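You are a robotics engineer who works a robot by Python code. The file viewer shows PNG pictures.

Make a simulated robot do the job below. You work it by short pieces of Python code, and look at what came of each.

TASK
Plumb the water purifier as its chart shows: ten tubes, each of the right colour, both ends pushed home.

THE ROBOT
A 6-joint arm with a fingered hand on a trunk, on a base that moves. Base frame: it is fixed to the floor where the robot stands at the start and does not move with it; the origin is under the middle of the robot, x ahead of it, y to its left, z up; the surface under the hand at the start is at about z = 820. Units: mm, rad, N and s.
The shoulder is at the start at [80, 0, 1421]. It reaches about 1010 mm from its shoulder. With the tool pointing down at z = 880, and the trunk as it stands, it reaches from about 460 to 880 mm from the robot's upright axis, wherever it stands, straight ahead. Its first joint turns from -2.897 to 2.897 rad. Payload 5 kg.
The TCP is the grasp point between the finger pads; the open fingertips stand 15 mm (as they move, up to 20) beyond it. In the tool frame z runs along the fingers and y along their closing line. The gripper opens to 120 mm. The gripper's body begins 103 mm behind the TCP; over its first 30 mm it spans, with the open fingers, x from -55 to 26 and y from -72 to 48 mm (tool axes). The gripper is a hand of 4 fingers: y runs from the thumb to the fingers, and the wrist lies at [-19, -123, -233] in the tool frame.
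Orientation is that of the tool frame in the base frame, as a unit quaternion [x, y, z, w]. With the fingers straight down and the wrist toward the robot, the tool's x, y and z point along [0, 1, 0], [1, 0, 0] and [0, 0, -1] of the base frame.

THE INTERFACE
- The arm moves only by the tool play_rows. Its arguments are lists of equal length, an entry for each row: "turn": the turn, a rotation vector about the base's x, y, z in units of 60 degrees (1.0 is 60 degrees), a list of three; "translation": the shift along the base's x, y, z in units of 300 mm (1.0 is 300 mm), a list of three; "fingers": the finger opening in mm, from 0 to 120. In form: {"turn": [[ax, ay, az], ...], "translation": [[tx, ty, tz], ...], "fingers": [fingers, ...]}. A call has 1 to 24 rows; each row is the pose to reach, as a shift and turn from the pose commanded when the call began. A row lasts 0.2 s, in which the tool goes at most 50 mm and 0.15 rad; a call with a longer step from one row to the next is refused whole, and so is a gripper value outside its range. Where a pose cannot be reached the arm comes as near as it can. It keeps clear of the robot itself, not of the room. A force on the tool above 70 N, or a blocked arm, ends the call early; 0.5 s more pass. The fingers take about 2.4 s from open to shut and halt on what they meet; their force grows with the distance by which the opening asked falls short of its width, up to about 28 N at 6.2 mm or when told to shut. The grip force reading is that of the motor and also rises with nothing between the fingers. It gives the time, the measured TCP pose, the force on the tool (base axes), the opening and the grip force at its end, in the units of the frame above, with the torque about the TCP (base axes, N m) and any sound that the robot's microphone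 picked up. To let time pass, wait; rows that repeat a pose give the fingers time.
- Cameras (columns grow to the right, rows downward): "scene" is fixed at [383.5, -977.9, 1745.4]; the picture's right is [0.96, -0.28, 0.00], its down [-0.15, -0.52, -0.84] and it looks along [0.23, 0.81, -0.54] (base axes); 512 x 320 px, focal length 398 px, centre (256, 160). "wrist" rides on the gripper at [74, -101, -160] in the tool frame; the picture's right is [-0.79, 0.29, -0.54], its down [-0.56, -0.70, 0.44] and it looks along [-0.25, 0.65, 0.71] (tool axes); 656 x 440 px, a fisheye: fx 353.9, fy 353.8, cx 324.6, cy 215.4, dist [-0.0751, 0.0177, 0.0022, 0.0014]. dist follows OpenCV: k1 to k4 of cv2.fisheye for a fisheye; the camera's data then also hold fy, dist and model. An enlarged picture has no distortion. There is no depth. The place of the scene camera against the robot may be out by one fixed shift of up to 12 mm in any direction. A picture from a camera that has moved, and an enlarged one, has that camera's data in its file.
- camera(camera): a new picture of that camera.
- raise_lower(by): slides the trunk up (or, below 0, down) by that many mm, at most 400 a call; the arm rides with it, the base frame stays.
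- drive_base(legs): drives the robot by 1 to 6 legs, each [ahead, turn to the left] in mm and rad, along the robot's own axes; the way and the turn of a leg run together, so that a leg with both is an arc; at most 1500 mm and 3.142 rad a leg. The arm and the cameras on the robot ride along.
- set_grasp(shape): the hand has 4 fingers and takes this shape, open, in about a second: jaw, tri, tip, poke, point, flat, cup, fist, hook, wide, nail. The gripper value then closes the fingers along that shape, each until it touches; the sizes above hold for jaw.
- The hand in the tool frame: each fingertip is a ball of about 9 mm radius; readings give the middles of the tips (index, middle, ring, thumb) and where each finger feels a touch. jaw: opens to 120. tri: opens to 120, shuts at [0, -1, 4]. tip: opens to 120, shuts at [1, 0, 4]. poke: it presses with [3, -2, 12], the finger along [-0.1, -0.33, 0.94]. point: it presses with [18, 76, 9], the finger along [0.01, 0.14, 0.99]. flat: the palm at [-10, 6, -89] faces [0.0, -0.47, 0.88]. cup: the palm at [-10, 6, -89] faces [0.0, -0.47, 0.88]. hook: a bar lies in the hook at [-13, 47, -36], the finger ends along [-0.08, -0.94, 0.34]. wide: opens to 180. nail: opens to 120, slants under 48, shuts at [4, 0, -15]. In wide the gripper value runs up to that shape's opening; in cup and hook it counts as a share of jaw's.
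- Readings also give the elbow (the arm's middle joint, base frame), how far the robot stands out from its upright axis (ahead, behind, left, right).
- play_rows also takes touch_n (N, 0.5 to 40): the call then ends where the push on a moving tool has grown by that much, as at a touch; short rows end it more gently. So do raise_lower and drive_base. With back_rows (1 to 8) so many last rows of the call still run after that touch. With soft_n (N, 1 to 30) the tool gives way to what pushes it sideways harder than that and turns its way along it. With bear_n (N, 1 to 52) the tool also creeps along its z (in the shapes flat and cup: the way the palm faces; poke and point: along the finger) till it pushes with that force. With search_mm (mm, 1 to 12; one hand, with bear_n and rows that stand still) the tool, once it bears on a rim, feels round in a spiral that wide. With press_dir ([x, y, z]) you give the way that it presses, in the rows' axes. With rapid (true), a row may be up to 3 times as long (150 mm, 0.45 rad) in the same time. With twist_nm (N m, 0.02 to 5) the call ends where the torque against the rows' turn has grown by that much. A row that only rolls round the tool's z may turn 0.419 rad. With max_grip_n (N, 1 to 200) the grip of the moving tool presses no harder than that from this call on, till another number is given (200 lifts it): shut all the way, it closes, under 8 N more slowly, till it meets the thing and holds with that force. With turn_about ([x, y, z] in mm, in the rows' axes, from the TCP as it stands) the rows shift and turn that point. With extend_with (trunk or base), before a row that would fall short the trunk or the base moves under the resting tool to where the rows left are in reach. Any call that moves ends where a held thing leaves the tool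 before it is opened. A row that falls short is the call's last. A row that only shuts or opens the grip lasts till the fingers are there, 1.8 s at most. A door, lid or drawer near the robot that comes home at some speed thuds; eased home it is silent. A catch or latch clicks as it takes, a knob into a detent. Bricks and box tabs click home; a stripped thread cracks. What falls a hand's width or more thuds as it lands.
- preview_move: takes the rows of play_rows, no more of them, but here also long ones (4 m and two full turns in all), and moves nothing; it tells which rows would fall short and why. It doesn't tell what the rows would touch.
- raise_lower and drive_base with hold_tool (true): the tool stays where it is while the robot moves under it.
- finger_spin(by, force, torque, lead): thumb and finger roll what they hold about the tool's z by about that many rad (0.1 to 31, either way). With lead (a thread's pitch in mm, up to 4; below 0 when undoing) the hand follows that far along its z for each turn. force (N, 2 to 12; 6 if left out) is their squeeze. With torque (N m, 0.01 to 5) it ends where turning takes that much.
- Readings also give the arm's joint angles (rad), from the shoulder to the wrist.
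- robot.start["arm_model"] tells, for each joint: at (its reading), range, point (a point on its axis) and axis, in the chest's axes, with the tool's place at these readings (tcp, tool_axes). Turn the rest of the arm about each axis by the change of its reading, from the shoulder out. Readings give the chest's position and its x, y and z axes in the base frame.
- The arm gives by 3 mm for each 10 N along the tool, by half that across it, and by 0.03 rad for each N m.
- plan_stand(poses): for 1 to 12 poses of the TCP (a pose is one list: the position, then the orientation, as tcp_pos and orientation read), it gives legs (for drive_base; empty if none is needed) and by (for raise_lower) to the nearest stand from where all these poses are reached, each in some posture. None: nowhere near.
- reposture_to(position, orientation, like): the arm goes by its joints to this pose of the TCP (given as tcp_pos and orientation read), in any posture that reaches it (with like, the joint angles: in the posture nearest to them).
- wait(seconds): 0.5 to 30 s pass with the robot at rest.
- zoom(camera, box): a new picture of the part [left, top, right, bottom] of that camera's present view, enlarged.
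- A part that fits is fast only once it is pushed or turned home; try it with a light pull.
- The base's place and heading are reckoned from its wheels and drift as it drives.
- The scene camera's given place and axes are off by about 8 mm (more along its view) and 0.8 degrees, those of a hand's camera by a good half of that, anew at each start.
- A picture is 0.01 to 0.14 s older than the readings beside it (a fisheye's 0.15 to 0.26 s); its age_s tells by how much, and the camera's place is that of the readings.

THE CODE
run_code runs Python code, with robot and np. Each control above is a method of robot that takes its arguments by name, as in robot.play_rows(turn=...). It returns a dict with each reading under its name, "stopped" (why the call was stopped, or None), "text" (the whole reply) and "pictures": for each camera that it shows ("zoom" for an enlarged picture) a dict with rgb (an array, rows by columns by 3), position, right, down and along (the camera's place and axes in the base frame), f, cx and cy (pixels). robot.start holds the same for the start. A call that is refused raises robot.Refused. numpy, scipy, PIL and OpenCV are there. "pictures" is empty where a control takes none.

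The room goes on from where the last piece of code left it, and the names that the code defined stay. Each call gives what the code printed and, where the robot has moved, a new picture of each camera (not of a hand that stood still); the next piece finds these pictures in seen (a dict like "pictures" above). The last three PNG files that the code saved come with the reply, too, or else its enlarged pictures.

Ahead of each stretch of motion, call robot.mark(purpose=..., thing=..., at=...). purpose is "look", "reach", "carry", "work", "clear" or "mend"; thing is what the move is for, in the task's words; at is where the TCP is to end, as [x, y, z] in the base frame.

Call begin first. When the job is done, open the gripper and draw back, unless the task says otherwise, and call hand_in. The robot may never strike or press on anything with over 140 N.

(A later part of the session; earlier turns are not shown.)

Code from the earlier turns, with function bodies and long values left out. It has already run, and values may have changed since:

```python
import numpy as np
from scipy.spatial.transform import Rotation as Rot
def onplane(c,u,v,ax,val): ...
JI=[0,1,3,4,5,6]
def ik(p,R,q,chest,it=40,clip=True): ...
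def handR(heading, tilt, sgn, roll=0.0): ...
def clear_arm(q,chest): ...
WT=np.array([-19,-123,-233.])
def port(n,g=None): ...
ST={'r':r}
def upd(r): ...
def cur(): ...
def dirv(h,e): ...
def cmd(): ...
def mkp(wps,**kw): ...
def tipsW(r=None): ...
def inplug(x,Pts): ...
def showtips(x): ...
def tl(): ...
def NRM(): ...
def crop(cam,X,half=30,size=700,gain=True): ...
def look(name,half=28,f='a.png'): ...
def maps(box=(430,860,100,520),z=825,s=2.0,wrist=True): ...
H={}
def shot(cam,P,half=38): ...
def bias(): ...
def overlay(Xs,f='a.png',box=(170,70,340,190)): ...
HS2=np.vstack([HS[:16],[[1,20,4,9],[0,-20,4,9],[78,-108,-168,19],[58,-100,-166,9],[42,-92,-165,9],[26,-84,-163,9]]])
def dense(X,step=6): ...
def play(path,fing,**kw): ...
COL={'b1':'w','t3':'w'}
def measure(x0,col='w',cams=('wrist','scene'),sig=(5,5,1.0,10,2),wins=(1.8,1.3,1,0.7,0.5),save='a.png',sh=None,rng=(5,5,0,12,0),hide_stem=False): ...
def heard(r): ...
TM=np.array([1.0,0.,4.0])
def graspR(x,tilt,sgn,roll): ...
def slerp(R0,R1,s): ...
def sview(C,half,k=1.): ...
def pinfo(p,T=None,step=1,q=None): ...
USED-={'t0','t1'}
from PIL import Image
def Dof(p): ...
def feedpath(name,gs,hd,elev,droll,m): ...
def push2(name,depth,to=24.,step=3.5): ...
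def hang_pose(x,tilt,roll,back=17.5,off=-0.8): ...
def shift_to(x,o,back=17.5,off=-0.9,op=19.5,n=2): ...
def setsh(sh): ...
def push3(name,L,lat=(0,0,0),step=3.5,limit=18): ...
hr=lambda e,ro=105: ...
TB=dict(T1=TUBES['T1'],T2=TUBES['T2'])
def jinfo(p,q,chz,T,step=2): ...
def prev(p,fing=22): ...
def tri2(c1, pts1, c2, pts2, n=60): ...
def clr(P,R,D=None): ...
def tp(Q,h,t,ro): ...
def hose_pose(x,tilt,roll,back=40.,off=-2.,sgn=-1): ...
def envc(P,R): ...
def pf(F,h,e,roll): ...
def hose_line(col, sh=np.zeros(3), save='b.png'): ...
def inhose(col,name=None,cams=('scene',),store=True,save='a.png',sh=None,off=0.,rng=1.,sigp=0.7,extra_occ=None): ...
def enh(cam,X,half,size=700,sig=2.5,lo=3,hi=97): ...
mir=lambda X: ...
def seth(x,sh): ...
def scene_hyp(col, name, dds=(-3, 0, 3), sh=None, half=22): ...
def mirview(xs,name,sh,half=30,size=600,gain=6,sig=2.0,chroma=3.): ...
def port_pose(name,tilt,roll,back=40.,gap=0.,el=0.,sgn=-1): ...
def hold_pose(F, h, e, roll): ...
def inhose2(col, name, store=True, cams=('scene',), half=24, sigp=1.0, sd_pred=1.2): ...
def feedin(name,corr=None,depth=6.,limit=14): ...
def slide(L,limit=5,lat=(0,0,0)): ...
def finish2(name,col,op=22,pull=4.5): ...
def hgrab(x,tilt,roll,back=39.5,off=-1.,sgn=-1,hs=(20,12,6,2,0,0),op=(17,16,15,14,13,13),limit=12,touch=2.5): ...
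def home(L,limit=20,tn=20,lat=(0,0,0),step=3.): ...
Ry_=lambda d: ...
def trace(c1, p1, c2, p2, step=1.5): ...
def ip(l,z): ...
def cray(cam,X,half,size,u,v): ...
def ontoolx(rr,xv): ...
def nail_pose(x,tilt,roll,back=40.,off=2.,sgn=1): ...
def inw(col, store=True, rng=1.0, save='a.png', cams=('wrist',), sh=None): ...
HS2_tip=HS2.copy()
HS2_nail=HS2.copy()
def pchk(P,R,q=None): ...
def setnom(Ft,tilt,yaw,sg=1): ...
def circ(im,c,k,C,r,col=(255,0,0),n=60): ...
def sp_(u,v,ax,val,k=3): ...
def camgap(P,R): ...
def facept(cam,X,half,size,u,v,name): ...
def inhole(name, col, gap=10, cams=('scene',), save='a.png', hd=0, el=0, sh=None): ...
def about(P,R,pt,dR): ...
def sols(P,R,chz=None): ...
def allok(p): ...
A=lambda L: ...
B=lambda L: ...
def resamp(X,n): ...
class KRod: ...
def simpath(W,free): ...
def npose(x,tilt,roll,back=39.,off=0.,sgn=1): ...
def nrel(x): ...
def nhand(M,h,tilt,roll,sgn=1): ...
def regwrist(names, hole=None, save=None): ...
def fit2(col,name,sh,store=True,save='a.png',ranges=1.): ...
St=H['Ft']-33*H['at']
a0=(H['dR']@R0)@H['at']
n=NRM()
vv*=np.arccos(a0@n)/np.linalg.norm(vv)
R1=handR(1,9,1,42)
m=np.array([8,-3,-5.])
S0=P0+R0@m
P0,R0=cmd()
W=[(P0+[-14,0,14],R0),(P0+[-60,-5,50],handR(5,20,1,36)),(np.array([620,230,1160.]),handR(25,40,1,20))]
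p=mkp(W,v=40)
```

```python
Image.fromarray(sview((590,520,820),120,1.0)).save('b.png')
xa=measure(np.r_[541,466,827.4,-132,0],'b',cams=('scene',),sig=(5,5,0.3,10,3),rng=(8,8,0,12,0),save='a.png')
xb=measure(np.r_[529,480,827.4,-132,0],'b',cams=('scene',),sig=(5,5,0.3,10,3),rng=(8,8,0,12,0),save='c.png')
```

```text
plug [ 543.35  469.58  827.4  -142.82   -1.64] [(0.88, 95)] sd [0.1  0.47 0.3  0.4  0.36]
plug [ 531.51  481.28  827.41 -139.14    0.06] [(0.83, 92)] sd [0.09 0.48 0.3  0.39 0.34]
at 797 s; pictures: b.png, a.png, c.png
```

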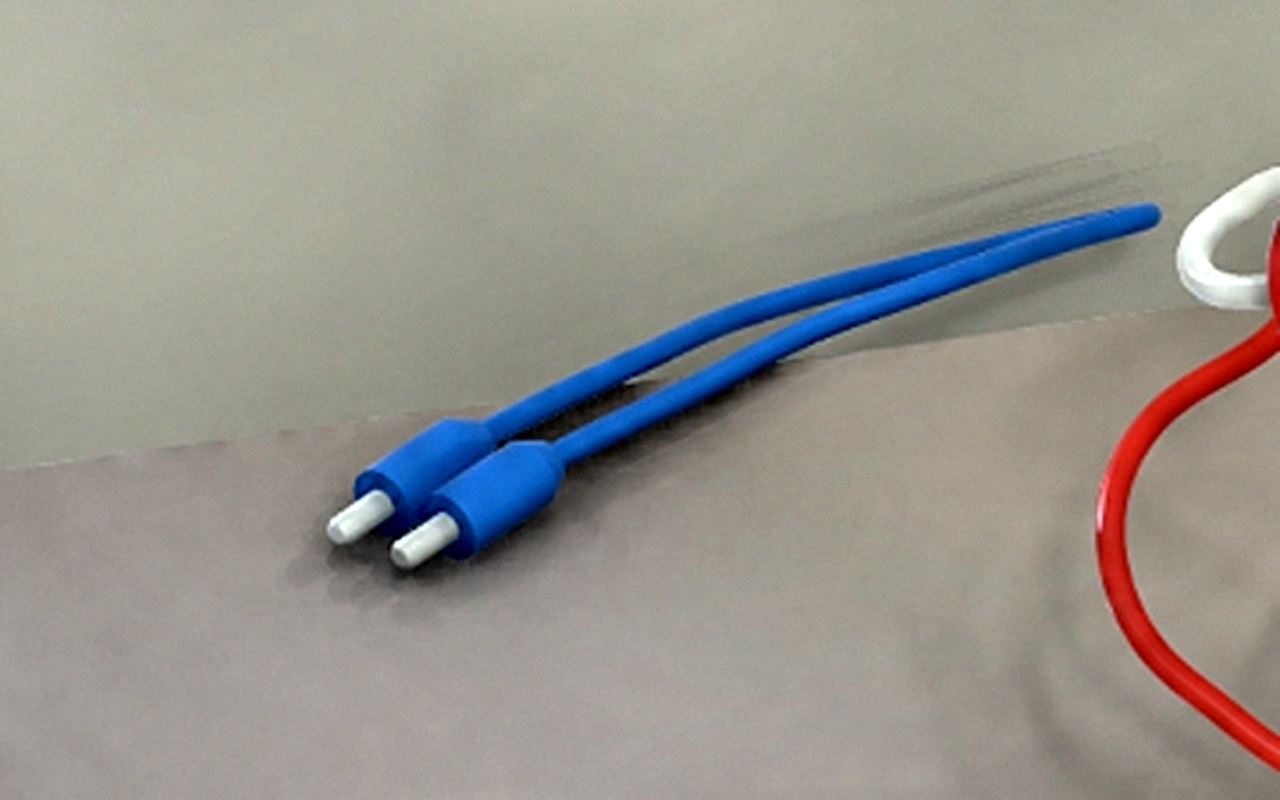

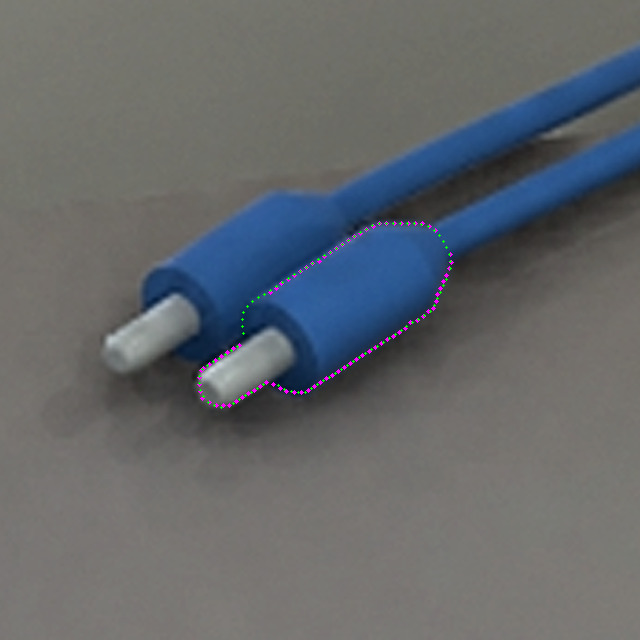

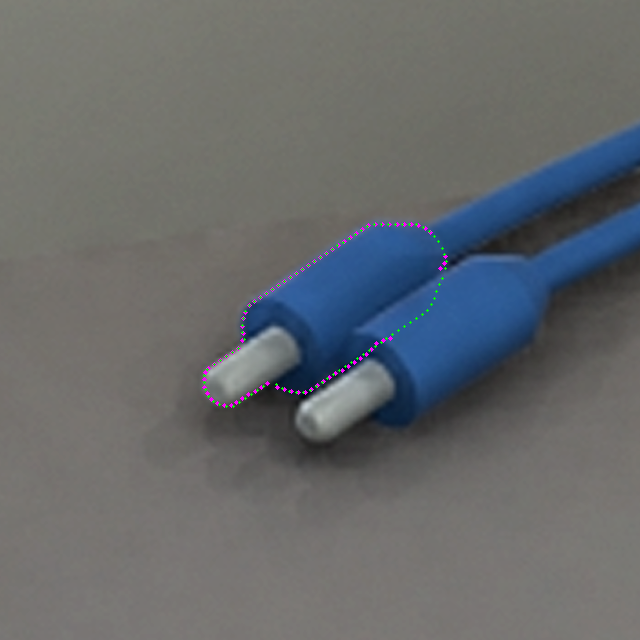

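```python
TB['T9']=np.array([[847,148,910],[816,148,910],[775,160,908],[730,195,935],[690,235,965],[675,255,1000],[700,275,1040],[745,292,1075],[790,300,1103],[817,302,1110],[847,302,1110.]])
TB['T3']=np.array([[847,225,910],[816,225,909],[781,218,911],[742,188,922],[705,155,940],[675,128,960],[668,112,980],[676,102,1002],[700,95,1029],[735,86,1061],[775,76,1097],[816,71,1110],[847,71,1110.]])
DT={k:dense(v) for k,v in TB.items()}; overlay([TB['T9'],TB['T3'],TB['T2']],'a.png',box=(200,90,320,200))
HS2[:]=HS2_tip
def sols(P,R,chz=None):
    c=np.array(ST['r']['chest position']); out=[]
    if chz: c[2]=chz
    w=P+R@WT; q1=-np.arctan2(w[1],w[0]-80)
    for q5,q7 in ((0.5,1.5),(-0.5,-1.5),(0,0),(1.2,2.6),(-1.2,-2.6),(-1.2,2.6),(1,-2),(-1,1)):
        q,ok=ik(P,R,np.array([q1,0.5,0,1.7,q5,-1.5,q7]),c,it=150)
        if ok and q[5]<0.1 and not any(np.abs(q-o).max()<0.05 for o in out): out.append(q)
    return [o[JI].round(2).tolist()+[round(clear_arm(o,c))] for o in out]
for ti in (-30,-20,-10,0,10):
    P,R,_=hose_pose(xa,ti,0,42,2.5,1); print(ti,envc(P,R),clr(P,R),sols(P,R))
for pos,h in (((365,400),-165),((365,420),180),((370,380),-150)):
    for ti in (15,25,30):
        P,R,_=hose_pose(np.r_[pos,820,h,-4],ti,0,40,-2,1); print(pos,h,ti,clr(P,R),sols(P,R),sols(P,R,1560))
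```

```text
-30 2 [34, 57, 83, 181, 75] [[-0.6, 0.6, 0.8, 0.8, -1.05, -2.1, 169]]
-20 2 [-1, 58, 81, 192, 67] [[-0.6, 0.78, 0.52, 0.76, -1.1, -2.04, 184]]
-10 2 [-34, 66, 79, 201, 65] []
0 2 [-53, 76, 77, 206, 71] []
10 2 [-46, 86, 75, 209, 82] []
(365, 400) -165 15 [102, 109, 195, 203, 126] [[-0.63, 0.37, 1.21, 0.67, -1.5, -1.16, 175]] [[-0.63, 0.49, 0.68, 0.73, -1.18, -1.43, 175]]
(365, 400) -165 25 [65, 73, 167, 182, 92] [[-0.61, 0.49, 0.97, 0.73, -1.55, -1.15, 160]] []
(365, 400) -165 30 [49, 56, 152, 174, 77] [[-0.6, 0.56, 0.82, 0.75, -1.56, -1.16, 150]] []
(365, 420) 180 15 [132, 133, 200, 215, 150] [[-0.65, 0.28, 1.33, 0.62, -1.37, -0.91, 175]] [[-0.65, 0.37, 0.88, 0.71, -1.07, -1.15, 175]]
(365, 420) 180 25 [100, 92, 177, 183, 110] [[-0.6, 0.38, 1.15, 0.73, -1.43, -0.91, 160]] [[-0.6, 0.55, 0.51, 0.83, -1.1, -1.25, 160]]
(365, 420) 180 30 [86, 72, 165, 169, 91] [[-0.58, 0.43, 1.04, 0.77, -1.46, -0.92, 150]] []
(370, 380) -150 15 [72, 93, 184, 200, 110] [[-0.63, 0.46, 1.07, 0.66, -1.62, -1.39, 175]] []
(370, 380) -150 25 [33, 66, 158, 193, 88] [[-0.63, 0.61, 0.76, 0.68, -1.64, -1.39, 160]] []
(370, 380) -150 30 [15, 54, 145, 189, 80] [[-0.62, 0.74, 0.49, 0.69, -1.6, -1.43, 150]] []
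at 797 s; pictures: a.png
```

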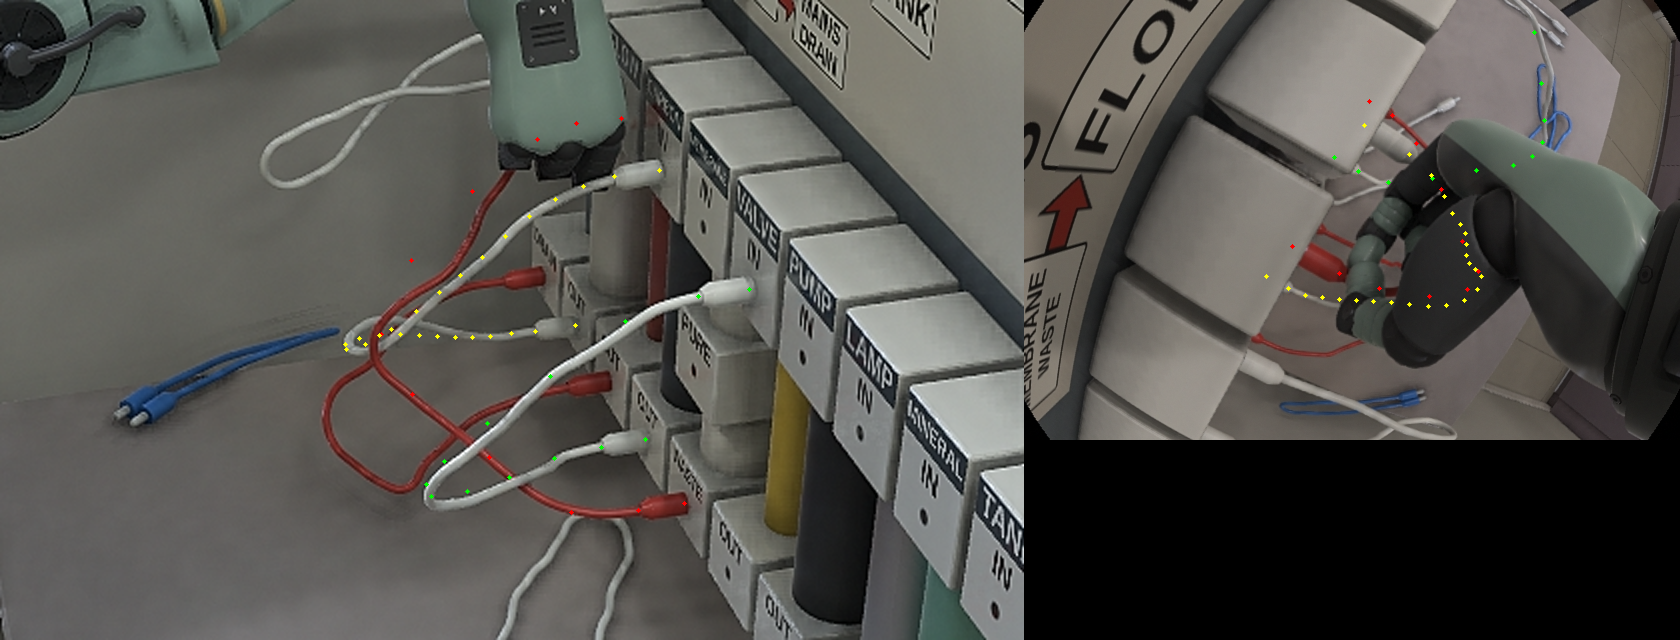

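```python
P0,R0=cmd(); xa=np.array([542,469.5,827.4,-142,0]); xb=np.array([530,481.3,827.4,-139,0])
Pk,Rk,upk=hose_pose(xa,-30,0,46,2.5,1)
W1=[(P0+[-14,0,14],R0),(np.array([735,300,1148.]),handR(12,28,1,30)),(np.array([620,330,1135.]),handR(55,32,1,8))]
W2=[(np.array([520,420,1040.]),handR(135,2,1,0)),(np.array([545,475,915.]),handR(205,-26,1,0)),(Pk+[0,0,26],Rk)]
p1=mkp(W1,v=42); p2=mkp(W2,v=42,start=p1[-1]); print(len(p1),len(p2),allok(p1+p2)); pinfo(p1+p2,TB,2)
```

```text
11 25 True
0  [ 797.  304. 1110.] [-0.35  1.07  0.83  0.03 -1.76  1.99] arm 113 env 37 T2 1 T9 2
2  [ 756.  302. 1136.] [-0.43  0.87  1.29 -0.15 -1.9   2.  ] arm 198 env 77 T9 21
4  [ 716.  305. 1146.] [-0.51  0.73  1.57 -0.31 -1.91  1.86] arm 274 env 112 
6  [ 678.  315. 1142.] [-0.55  0.62  1.74 -0.34 -1.86  1.62] arm 288 env 141 
8  [ 641.  325. 1137.] [-0.59  0.52  1.89 -0.35 -1.81  1.39] arm 277 env 168 
10  [ 620.  330. 1135.] [-0.61  0.47  1.96 -0.34 -1.77  1.27] arm 275 env 185 
12  [ 611.  338. 1126.] [-0.62  0.45  1.97 -0.3  -1.73  1.15] arm 274 env 189 
14  [ 593.  354. 1110.] [-0.62  0.41  1.97 -0.22 -1.67  0.92] arm 274 env 200 
16  [ 576.  370. 1093.] [-0.63  0.39  1.96 -0.14 -1.63  0.69] arm 274 env 215 
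18  [ 558.  386. 1076.] [-0.64  0.39  1.93 -0.06 -1.6   0.46] arm 275 env 202 
20  [ 541.  401. 1060.] [-0.66  0.39  1.89  0.01 -1.59  0.22] arm 276 env 172 
22  [ 525.  417. 1043.] [-0.69  0.4   1.84  0.07 -1.58 -0.  ] arm 270 env 145 
24  [ 524.  429. 1020.] [-0.69  0.39  1.77  0.15 -1.49 -0.26] arm 256 env 128 
26  [529. 440. 994.] [-0.67  0.38  1.7   0.26 -1.39 -0.55] arm 247 env 117 
28  [534. 451. 969.] [-0.66  0.38  1.6   0.37 -1.32 -0.86] arm 239 env 114 
30  [539. 462. 944.] [-0.65  0.4   1.49  0.48 -1.28 -1.18] arm 231 env 110 
32  [546. 474. 916.] [-0.64  0.44  1.33  0.57 -1.25 -1.52] arm 223 env 83 
34  [572. 493. 869.] [-0.6   0.58  0.96  0.73 -1.16 -1.94] arm 207 env 36 T1 29
35  [577. 497. 860.] [-0.6   0.62  0.86  0.76 -1.13 -2.03] arm 196 env 27 T1 23
at 797 s; pictures: none, as the robot has not moved
```

```python
robot.mark(purpose='clear',thing='red tube end at FLOW IN',at=p1[-1][0].round().tolist())
r=play(p1,20); print(r['stopped'],r['wrist_force'])
robot.mark(purpose='reach',thing='blue tube at the left edge',at=Pk.round().tolist())
r=upd(robot.set_grasp(shape='tip'))
Pk,Rk,upk=hose_pose(xa,-32,0,46,2.5,1); W2[-1]=(Pk+[0,0,24],Rk); p2=mkp(W2,v=42); ops=list(np.linspace(105,18,14))+[18]*(len(p2)-13)
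r=play(p2[:12],ops[:12]) if False else None
r=play((p2+p2[-1:])[-24:] if len(p2)<24 else p2[:13],ops[:13] if len(p2)>=24 else ops[:len(p2)+1])
if len(p2)>=24: r=play(p2[13:]+p2[-1:],18)
tl(); print(r['stopped'],r['wrist_force']); look('t2',30,'c.png')
xa=measure(xa,'b',cams=('wrist',),sig=(5,5,0.3,10,3),rng=(8,8,0,12,0),save='a.png'); showtips(xa)
xb=measure(xb,'b',cams=('wrist',),sig=(5,5,0.3,10,3),rng=(8,8,0,12,0),save=None); print(inplug(xa,[xb[:3],xb[:3]-46*dirv(xb[3],0)]))
```

```text
None [-0.9, -0.6, -0.4]
   idx [1.4, 18.2, 4.9] thb [-0.1, -19.0, 4.4] touch None None gap 17.6 grip 0.1
None [0.5, -0.2, 0.0]
code43:5: RuntimeWarning: invalid value encountered in divide
  lo,hi=np.percentile(im,[2,99.7]); im=np.clip((im-lo)/(hi-lo),0,1)*255
code43:6: RuntimeWarning: invalid value encountered in cast
  return im.astype(np.uint8)
plug [ 540.55  469.39  827.45 -141.78   -1.43] [(0.93, 95)] sd [0.08 0.35 0.29 0.38 0.43]
  tips (fwd,left,up) [-52.03 -17.15  20.74 -52.77  20.06  21.71] touch [None, None]
plug [ 528.69  480.76  827.47 -139.56   -0.83] [(0.74, 95)] sd [0.08 0.38 0.3  0.45 0.44]
[[  2.28 -16.27   0.08]
 [-43.67 -18.04  -1.07]]
at 807 s; pictures: scene, wrist, c.png, a.png
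```

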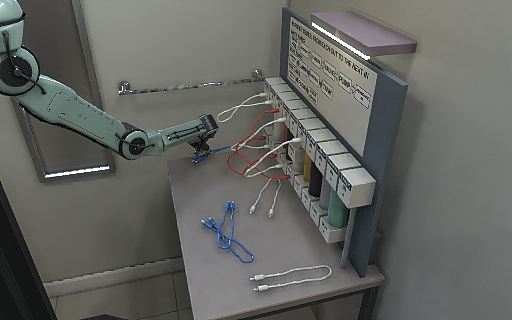

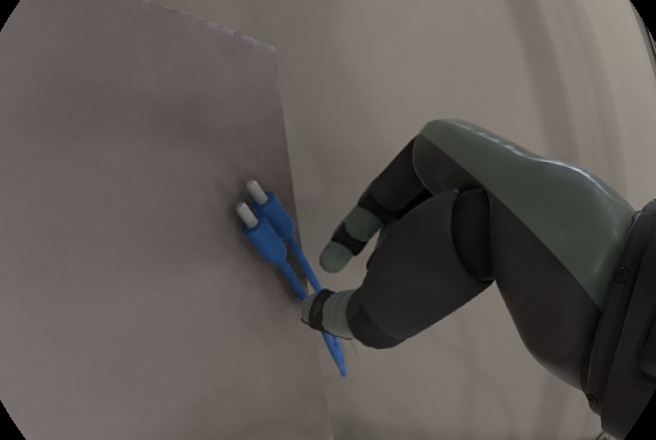

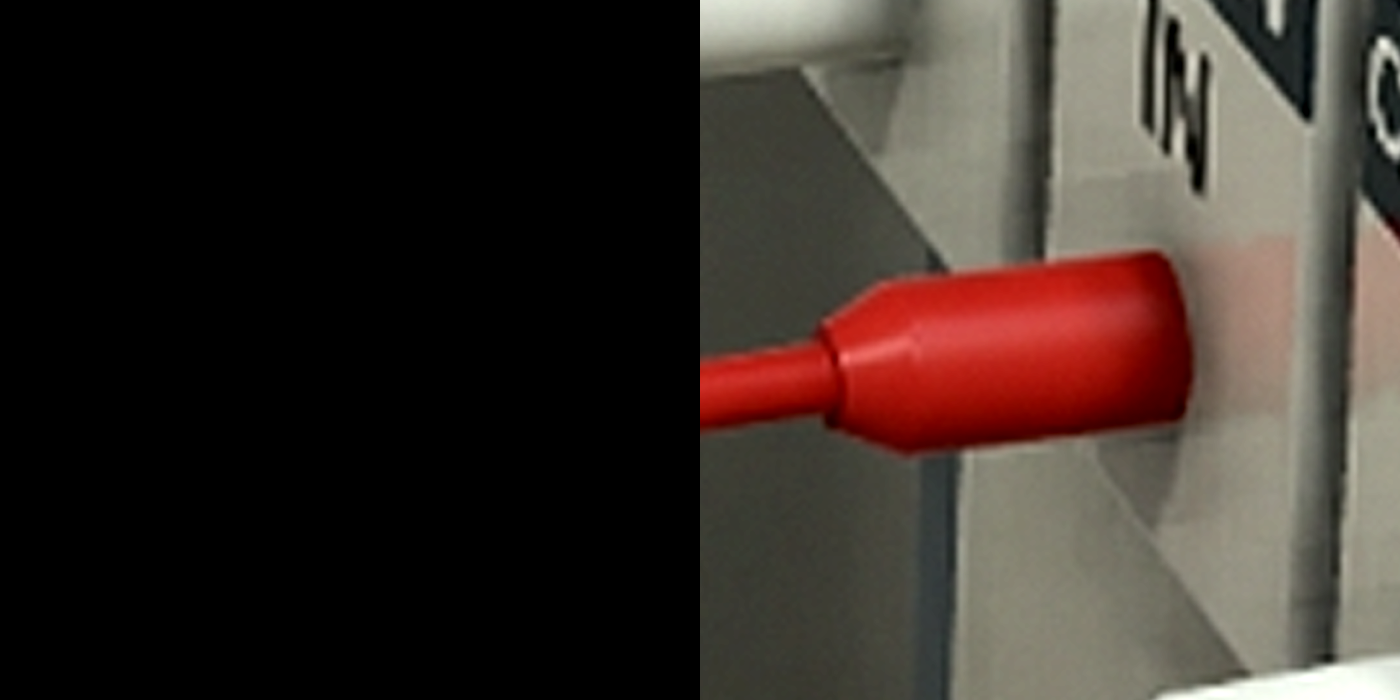

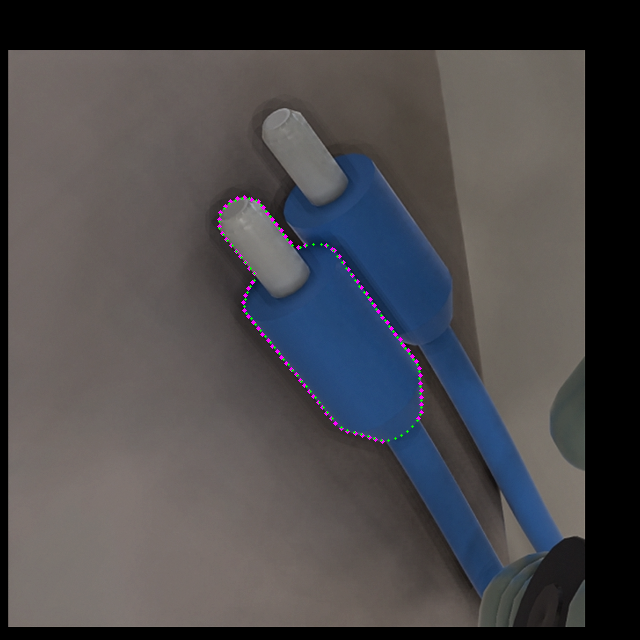

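```python
a=dirv(xa[3],0); lf=np.cross([0,0,1],a); Rk=graspR(np.r_[xa[:3],xa[3],0],-32,1,-1.5); IT=np.array([1.5,15.5,5.]); b=bias(); up=np.array([0,0,1.])
seq=[(44,-9,18),(43,-5.5,14),(42,-5.5,11),(42,-6.5,8.5),(42,-9,6.5),(42,-11.5,4.5),(42,-12,3),(42,-12,2),(42,-12,1.2)]
p=[(xa[:3]-bk*a+l*lf+h*up-Rk@IT-b,Rk) for bk,l,h in seq]
r=play(p,13,touch_n=2.5); tl(); print(r['stopped'] and r['stopped'][:17],r['wrist_force']); showtips(xa)
Image.fromarray(np.hstack([crop(k,xa[:3]-25*a,50,700) for k in ('wrist','scene')])).save('a.png')
```

```text
idx [2.0, 15.5, 5.3] thb [0.1, -15.7, 2.6] touch None None gap 16.2 grip 0.1
stopped in row 9: [-0.2, -0.6, 0.3]
  tips (fwd,left,up) [-41.27 -12.06   3.8  -41.51  19.22   6.17] touch [None, None]
at 810 s; pictures: scene, wrist, a.png
```

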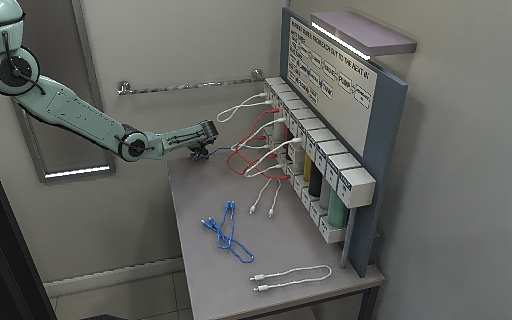

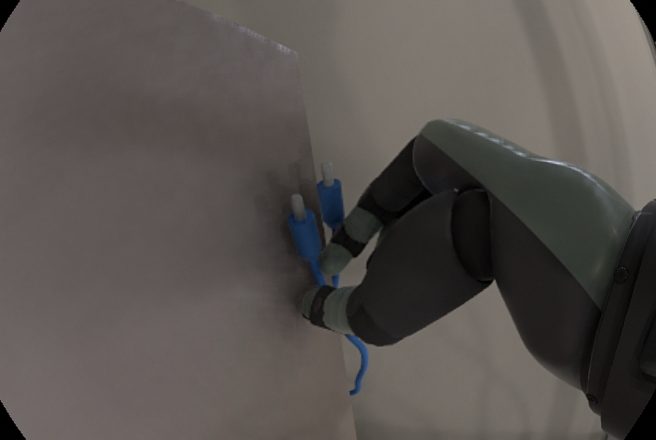

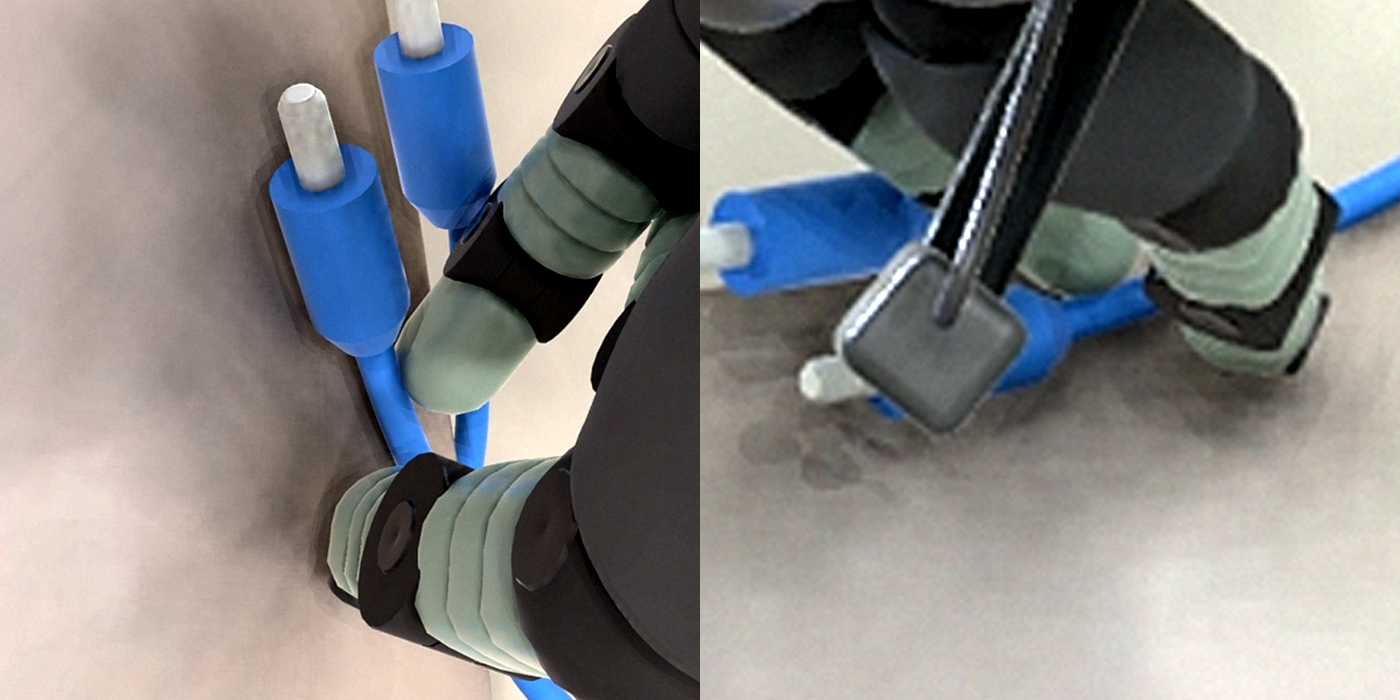

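```python
def tpp(Q,h,t,ro,sg=1): R=handR(h,t,sg,ro); return np.array(Q,float)-R@TM-bias(),R
P,R=cur(); M=P+R@TM; print(M)
W=[tpp((M[0]-3,M[1]-4,833),-142,-32,-4),tpp((550,458,833),-140,-28,-3),tpp((500,430,833),-153,-5,-2),tpp((462,421,833),-170,12,-1)]
p=mkp(W,v=16,w=0.11); print(len(p),allok(p)); pinfo(p,TB,3)
robot.mark(purpose='carry',thing='blue tube away from the left edge',at=p[-1][0].round().tolist())
if allok(p):
    r=play([cmd()],5,max_grip_n=6); tl(); showtips(xa)
    r=play(p,5,max_grip_n=6); tl(); print(r['stopped'],r['wrist_force'],heard(r))
    Image.fromarray(sview((520,450,830),150,0.9)).save('b.png')
```

```text
[575.16 492.22 833.45]
13 True
0  [571. 487. 837.] [-0.58  0.57  0.84  0.85 -1.09 -2.12] arm 165 env 4 
3  [547. 457. 837.] [-0.55  0.51  0.97  0.8  -1.23 -2.02] arm 172 env 3 
6  [513. 437. 837.] [-0.57  0.51  1.02  0.7  -1.36 -1.68] arm 188 env 3 
9  [483. 426. 837.] [-0.58  0.51  1.03  0.68 -1.43 -1.36] arm 189 env 3 
12  [464. 421. 837.] [-0.58  0.49  1.04  0.69 -1.45 -1.16] arm 183 env 3 
   idx [1.5, 12.1, 5.2] thb [-0.1, -12.0, 4.3] touch None None gap 5.5 grip 0.1
  tips (fwd,left,up) [-41.71  -8.59   4.33 -42.64  15.54   5.2 ] touch [None, None]
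   idx [2.5, 12.2, 5.8] thb [-0.1, -12.0, 4.3] touch None None gap 2.7 grip 0.1
None [0.6, 0.2, 2.4] []
at 814 s; pictures: scene, wrist, b.png
```

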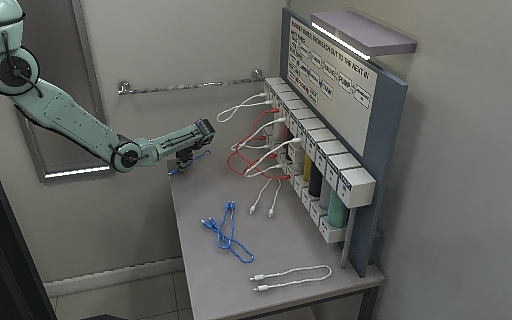

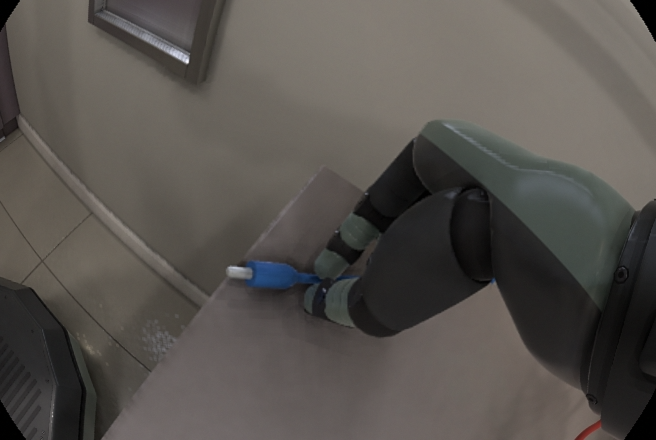

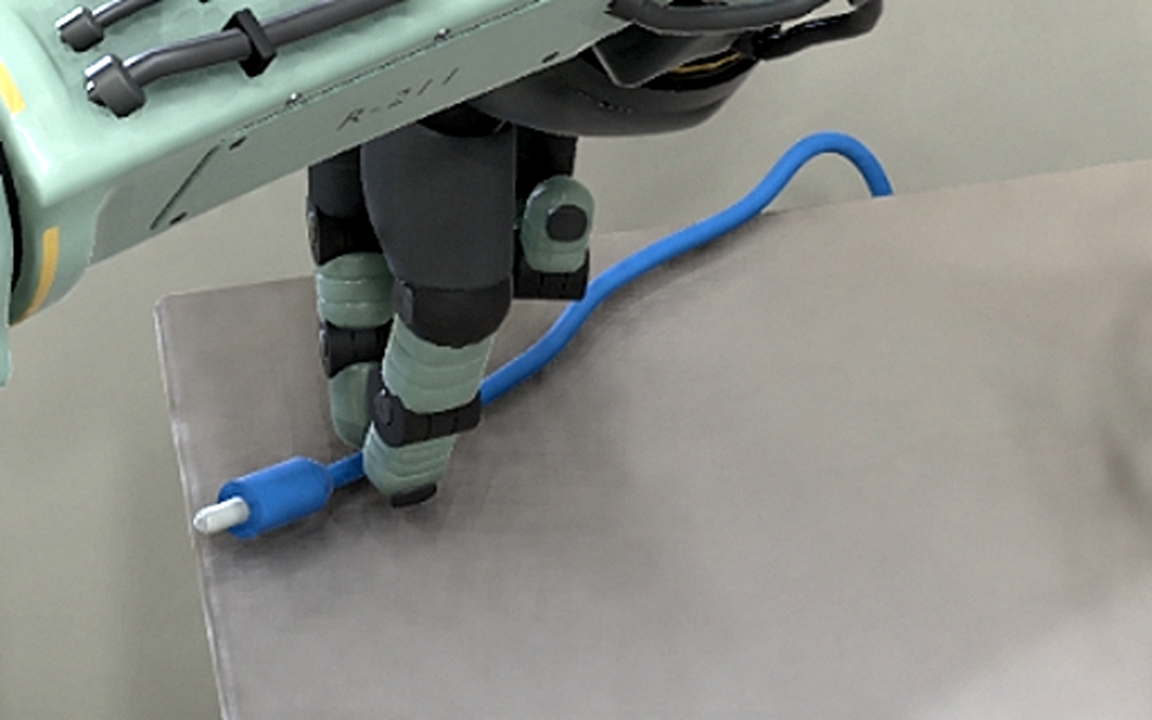

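```python
P,R=cur(); M=P+R@TM; print(M,tipsW())
x=measure(np.r_[M[0]-42,M[1]-22,830,-152,6],'b',sig=(5,5,5,10,10),rng=(8,8,4,12,8),save='a.png',sh=np.array([2.5,0,0])); showtips(x)
Image.fromarray(np.hstack([crop(k,M+[-10,-5,-5],30,800) for k in ('wrist','scene')])).save('b.png')
```

```text
[463.84 422.64 833.33] [[460.   434.39 832.07]
 [466.78 410.97 832.64]]
plug [ 429.16  396.28  832.77 -135.57   13.39] [(0.94, 99), (0.94, 87)] sd [0.05 0.08 0.08 0.2  0.23]
  tips (fwd,left,up) [-47.54  -5.62  10.6  -36.17  15.85   8.47] touch [None, None]
at 818 s; pictures: a.png, b.png
```

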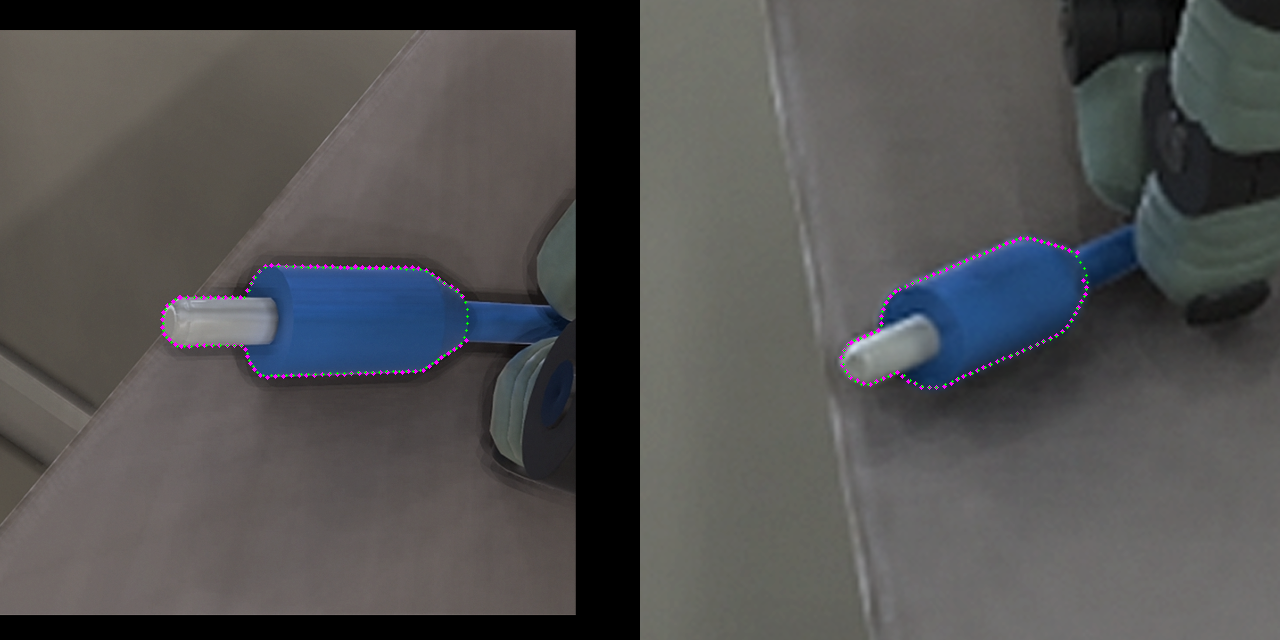

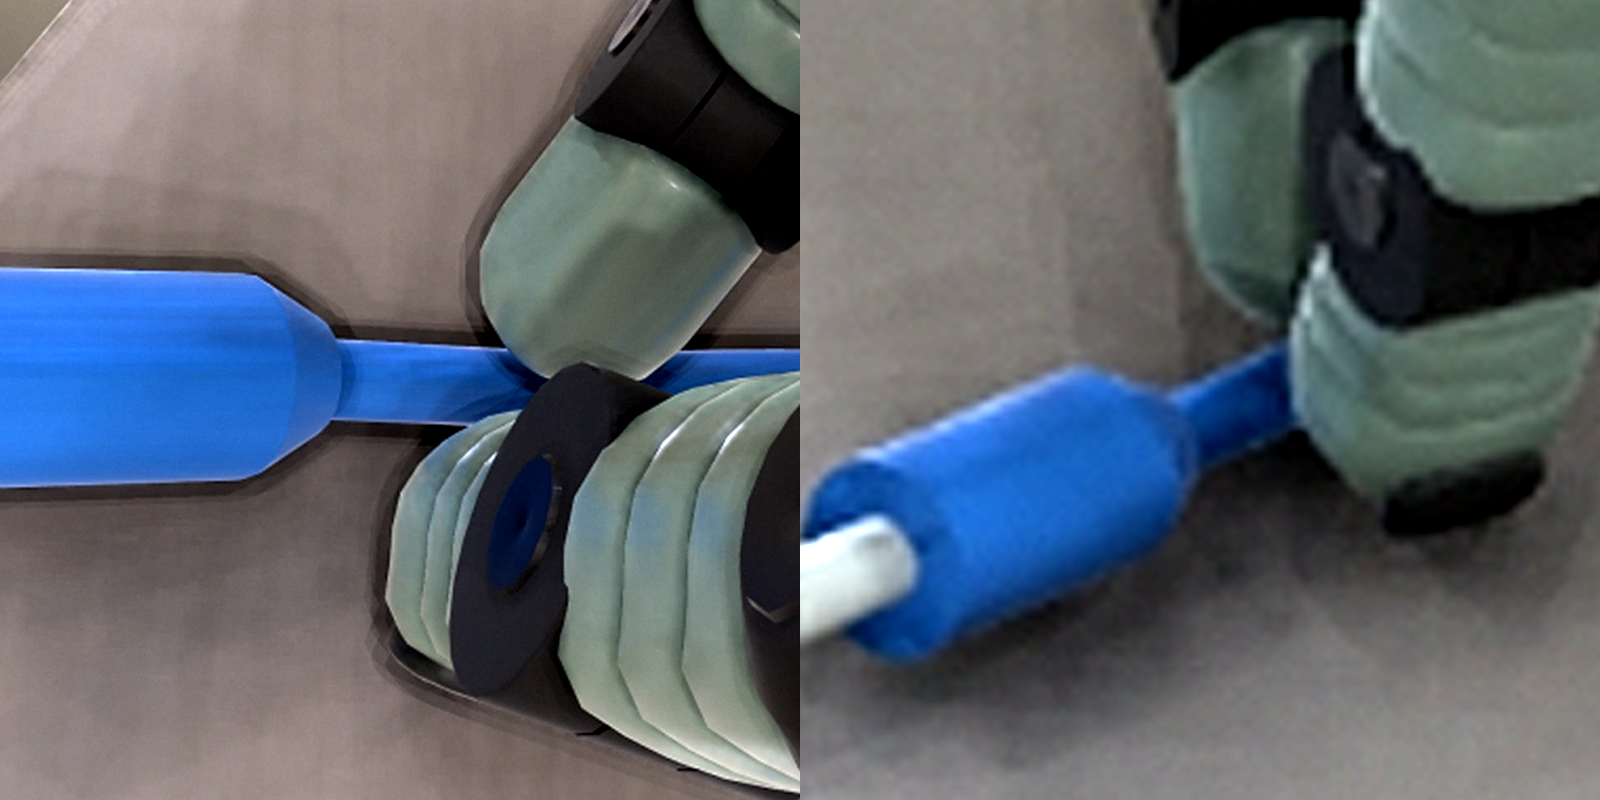

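```python
P0,R0=cmd(); IT=np.array([2.5,12.2,5.8]); I0=P0+R0@IT
def ipose(d,h,t,ro): R=handR(h,t,1,ro); return I0+d-R@IT,R
p=mkp([ipose([0,-60,0],-150,10,-1),ipose([12,-170,0],-125,8,-1)],v=20,w=0.1); print(len(p),allok(p)); pinfo(p,TB,3)
HS2[:]=HS2_nail
for h in (-105,-120,-135): P_,R_,_=npose(np.r_[460,225,827.3,h,0],18,0); print(h,clr(P_,R_),sols(P_,R_))
HS2[:]=HS2_tip
```

```text
11 True
0  [464. 417. 837.] [-0.57  0.5   1.03  0.69 -1.47 -1.19] arm 184 env 3 
3  [467. 372. 837.] [-0.52  0.53  0.98  0.67 -1.63 -1.46] arm 185 env 4 
6  [474. 317. 837.] [-0.46  0.55  0.96  0.62 -1.8  -1.73] arm 186 env 4 T2 30
9  [481. 264. 837.] [-0.41  0.55  0.95  0.53 -1.93 -1.97] arm 180 env 4 T2 26 T9 25
10  [482. 258. 837.] [-0.4   0.55  0.95  0.52 -1.94 -2.  ] arm 178 env 4 T2 26 T9 25
-105 [21, 15, 137, 122, 30] [[-0.54, 0.79, 0.41, 0.28, -1.86, -2.25, 158]]
-120 [58, -9, 130, 105, -6] [[-0.47, 0.75, 0.48, 0.39, -1.83, -2.06, 158]]
-135 [102, -9, 135, 67, -9] [[-0.39, 0.68, 0.63, 0.5, -1.82, -1.86, 158]]
at 818 s; pictures: none, as the robot has not moved
```

```python
p=mkp([ipose([-3,-60,0],-150,8,-1),ipose([-4,-165,0],-128,6,-1)],v=20,w=0.1); print(len(p),allok(p))
robot.mark(purpose='carry',thing='blue tube away from the left edge',at=p[-1][0].round().tolist())
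r=play(p,5,max_grip_n=6,bear_n=3,press_dir=[0,0,-1]); tl(); print(r['stopped'],r['wrist_force'],heard(r),cur()[0]-cmd()[0])
Image.fromarray(sview((520,380,830),190,0.9)).save('b.png')
```

```text
11 True
   idx [1.9, 11.5, 4.8] thb [0.2, -13.5, 4.2] touch [5.0, 4.9, 8.0] [5.2, -6.6, 7.6] gap 5.2 grip 0.1
None [0.9, 2.2, 4.2] [] [0. 0. 0.]
at 821 s; pictures: scene, wrist, b.png
```

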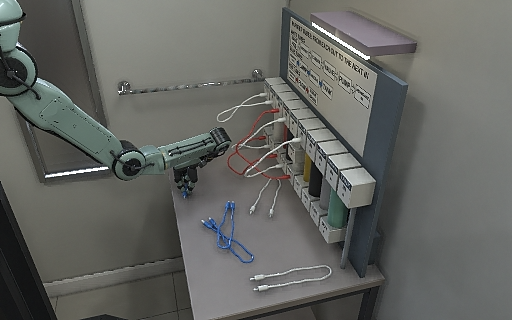

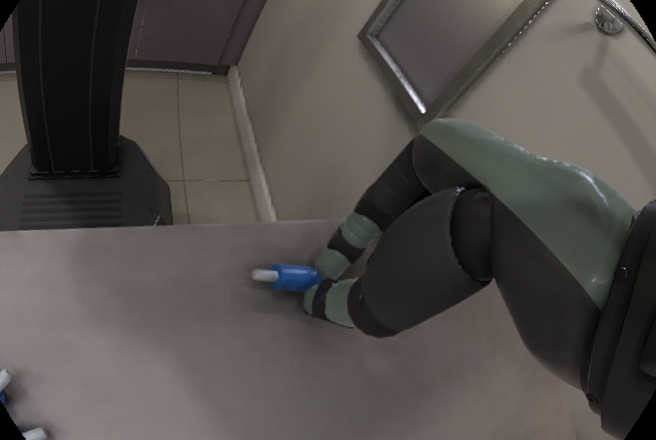

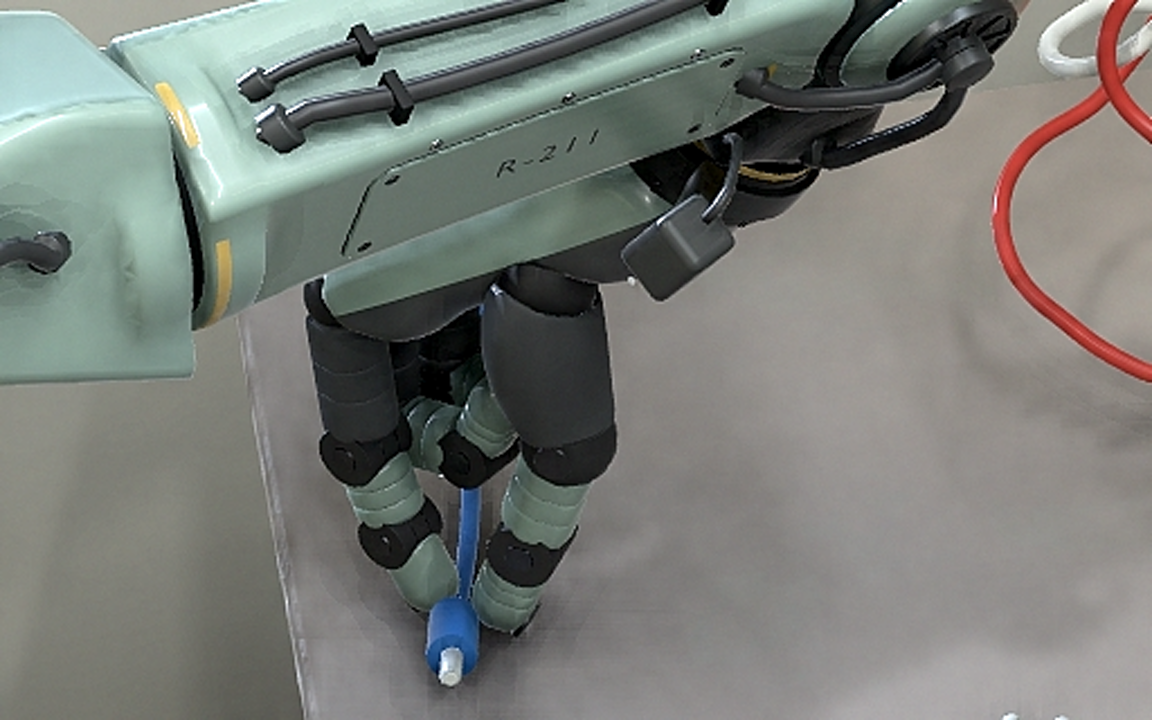

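```python
cA=shot('scene',np.array([520,380,830.]),190); print(onplane(cA,632/2.25,282/2.25,2,827))
P,R=cur(); M=P+R@TM
x=measure(np.r_[M[0]-8,M[1]-33,827.5,-104,0],'b',sig=(5,5,3,10,10),rng=(6,6,2,12,6),save='a.png',sh=np.array([2.5,0,0])); showtips(x)
Image.fromarray(sview((560,440,830),70,0.9)).save('b.png')
```

```text
[544.93 425.24 827.  ]
plug [ 459.72  231.21  830.59 -104.15    9.16] [(1.0, 84), (1.0, 69)] sd [0.05 0.11 0.13 0.18 0.28]
  tips (fwd,left,up) [-35.6  -12.22   7.2  -27.23  11.35   5.66] touch [array([-30.32,  -7.66,   3.37]), array([-25.56,   2.81,   2.77])]
at 822 s; pictures: a.png, b.png
```

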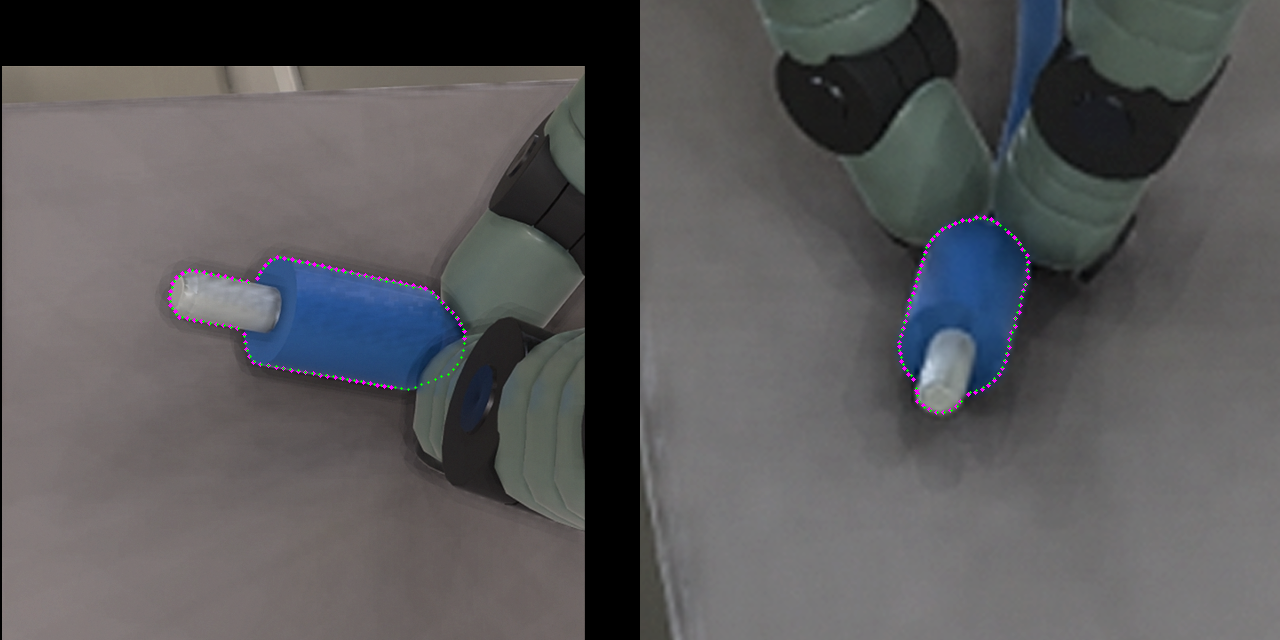

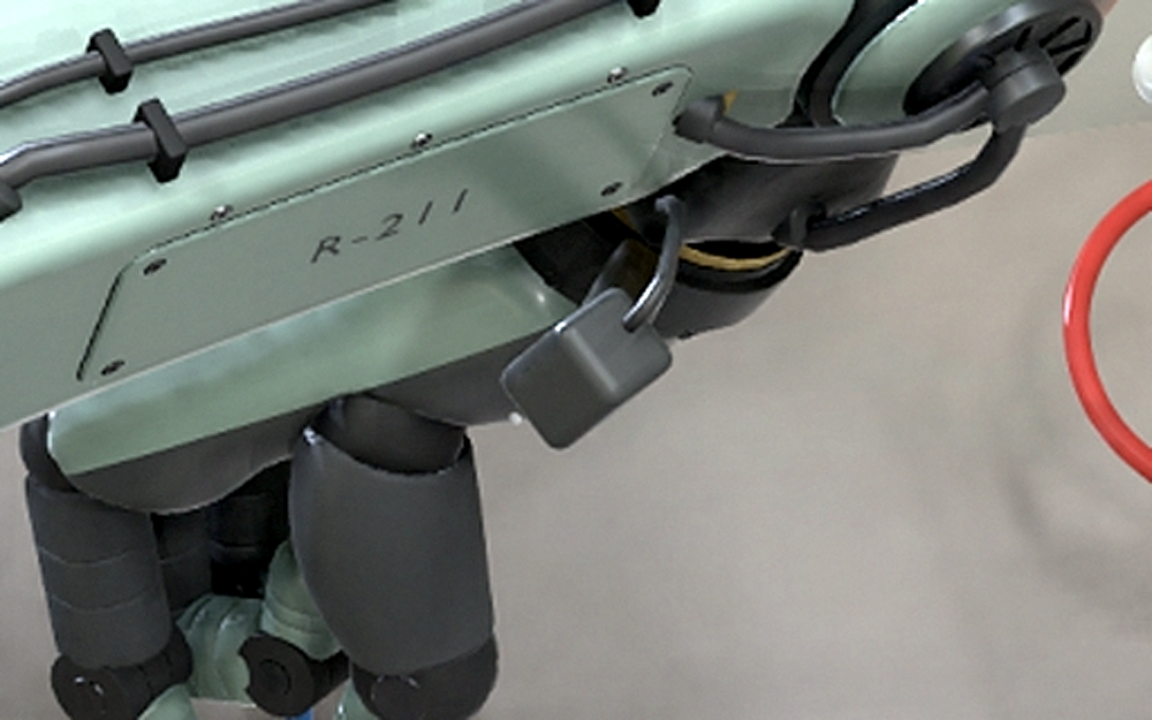

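```python
P0,R0=cmd(); I0=P0+R0@TM; R1=handR(-110,12,1,-1); p=mkp([(I0+[-8,-80,0]-R1@TM,R1)],v=20,w=0.1); print(allok(p),clr(*p[-1]),Dof(p))
robot.mark(purpose='carry',thing='blue tube away from the left edge',at=p[-1][0].round().tolist())
if allok(p):
    r=play(p,5,max_grip_n=6,bear_n=2,press_dir=[0,0,-1]); tl(); print(r['stopped'],r['wrist_force'],heard(r))
    Image.fromarray(sview((520,340,830),210,0.9)).save('b.png')
```

```text
False [133, 41, 186, 72, 42] 687.1427869665453
at 822 s; pictures: none, as the robot has not moved
```

```python
HS2[:]=HS2_nail
for F,h in (((458,231),-104),((452,190),-104),((446,160),-104),((470,160),-96),((435,190),-110)):
    for ti in (8,14):
        P_,R_,_=npose(np.r_[F,827.3,h,0],ti,0); print(F,h,ti,clr(P_,R_),round(Dof([(P_,R_)])),sols(P_,R_),sols(P_,R_,1500))
HS2[:]=HS2_tip; print(ST['r']['joint angles'])
```

```text
(458, 231) -104 8 [51, 22, 155, 115, 31] 720 [[-0.51, 0.61, 0.78, 0.37, -1.95, -2.3, 171]] [[-0.51, 0.74, 0.39, 0.34, -1.7, -2.4, 171]]
(458, 231) -104 14 [28, 21, 145, 123, 34] 737 [[-0.54, 0.7, 0.6, 0.31, -1.91, -2.27, 164]] []
(452, 190) -104 8 [91, 25, 168, 102, 30] 700 [] [[-0.45, 0.58, 0.7, 0.32, -1.86, -2.4, 171]]
(452, 190) -104 14 [69, 15, 155, 105, 24] 716 [] [[-0.48, 0.69, 0.47, 0.27, -1.79, -2.36, 164]]
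(446, 160) -104 8 [122, 38, 180, 86, 42] 685 [] [[-0.41, 0.5, 0.83, 0.3, -1.93, -2.42, 171]]
(446, 160) -104 14 [99, 23, 165, 96, 29] 701 [] [[-0.44, 0.57, 0.69, 0.25, -1.9, -2.37, 164]]
(470, 160) -96 8 [100, 21, 166, 76, 25] 702 [] [[-0.43, 0.59, 0.67, 0.22, -1.89, -2.56, 171]]
(470, 160) -96 14 [78, 12, 153, 81, 18] 716 [] [[-0.46, 0.69, 0.48, 0.17, -1.83, -2.51, 164]]
(435, 190) -110 8 [109, 37, 179, 100, 43] 686 [] [[-0.44, 0.51, 0.83, 0.37, -1.88, -2.29, 171]]
(435, 190) -110 14 [87, 23, 164, 109, 31] 703 [] [[-0.47, 0.59, 0.65, 0.32, -1.85, -2.25, 164]]
[-0.405, 0.489, 0.0, 1.056, 0.562, -1.943, -1.932]
at 822 s; pictures: none, as the robot has not moved
```

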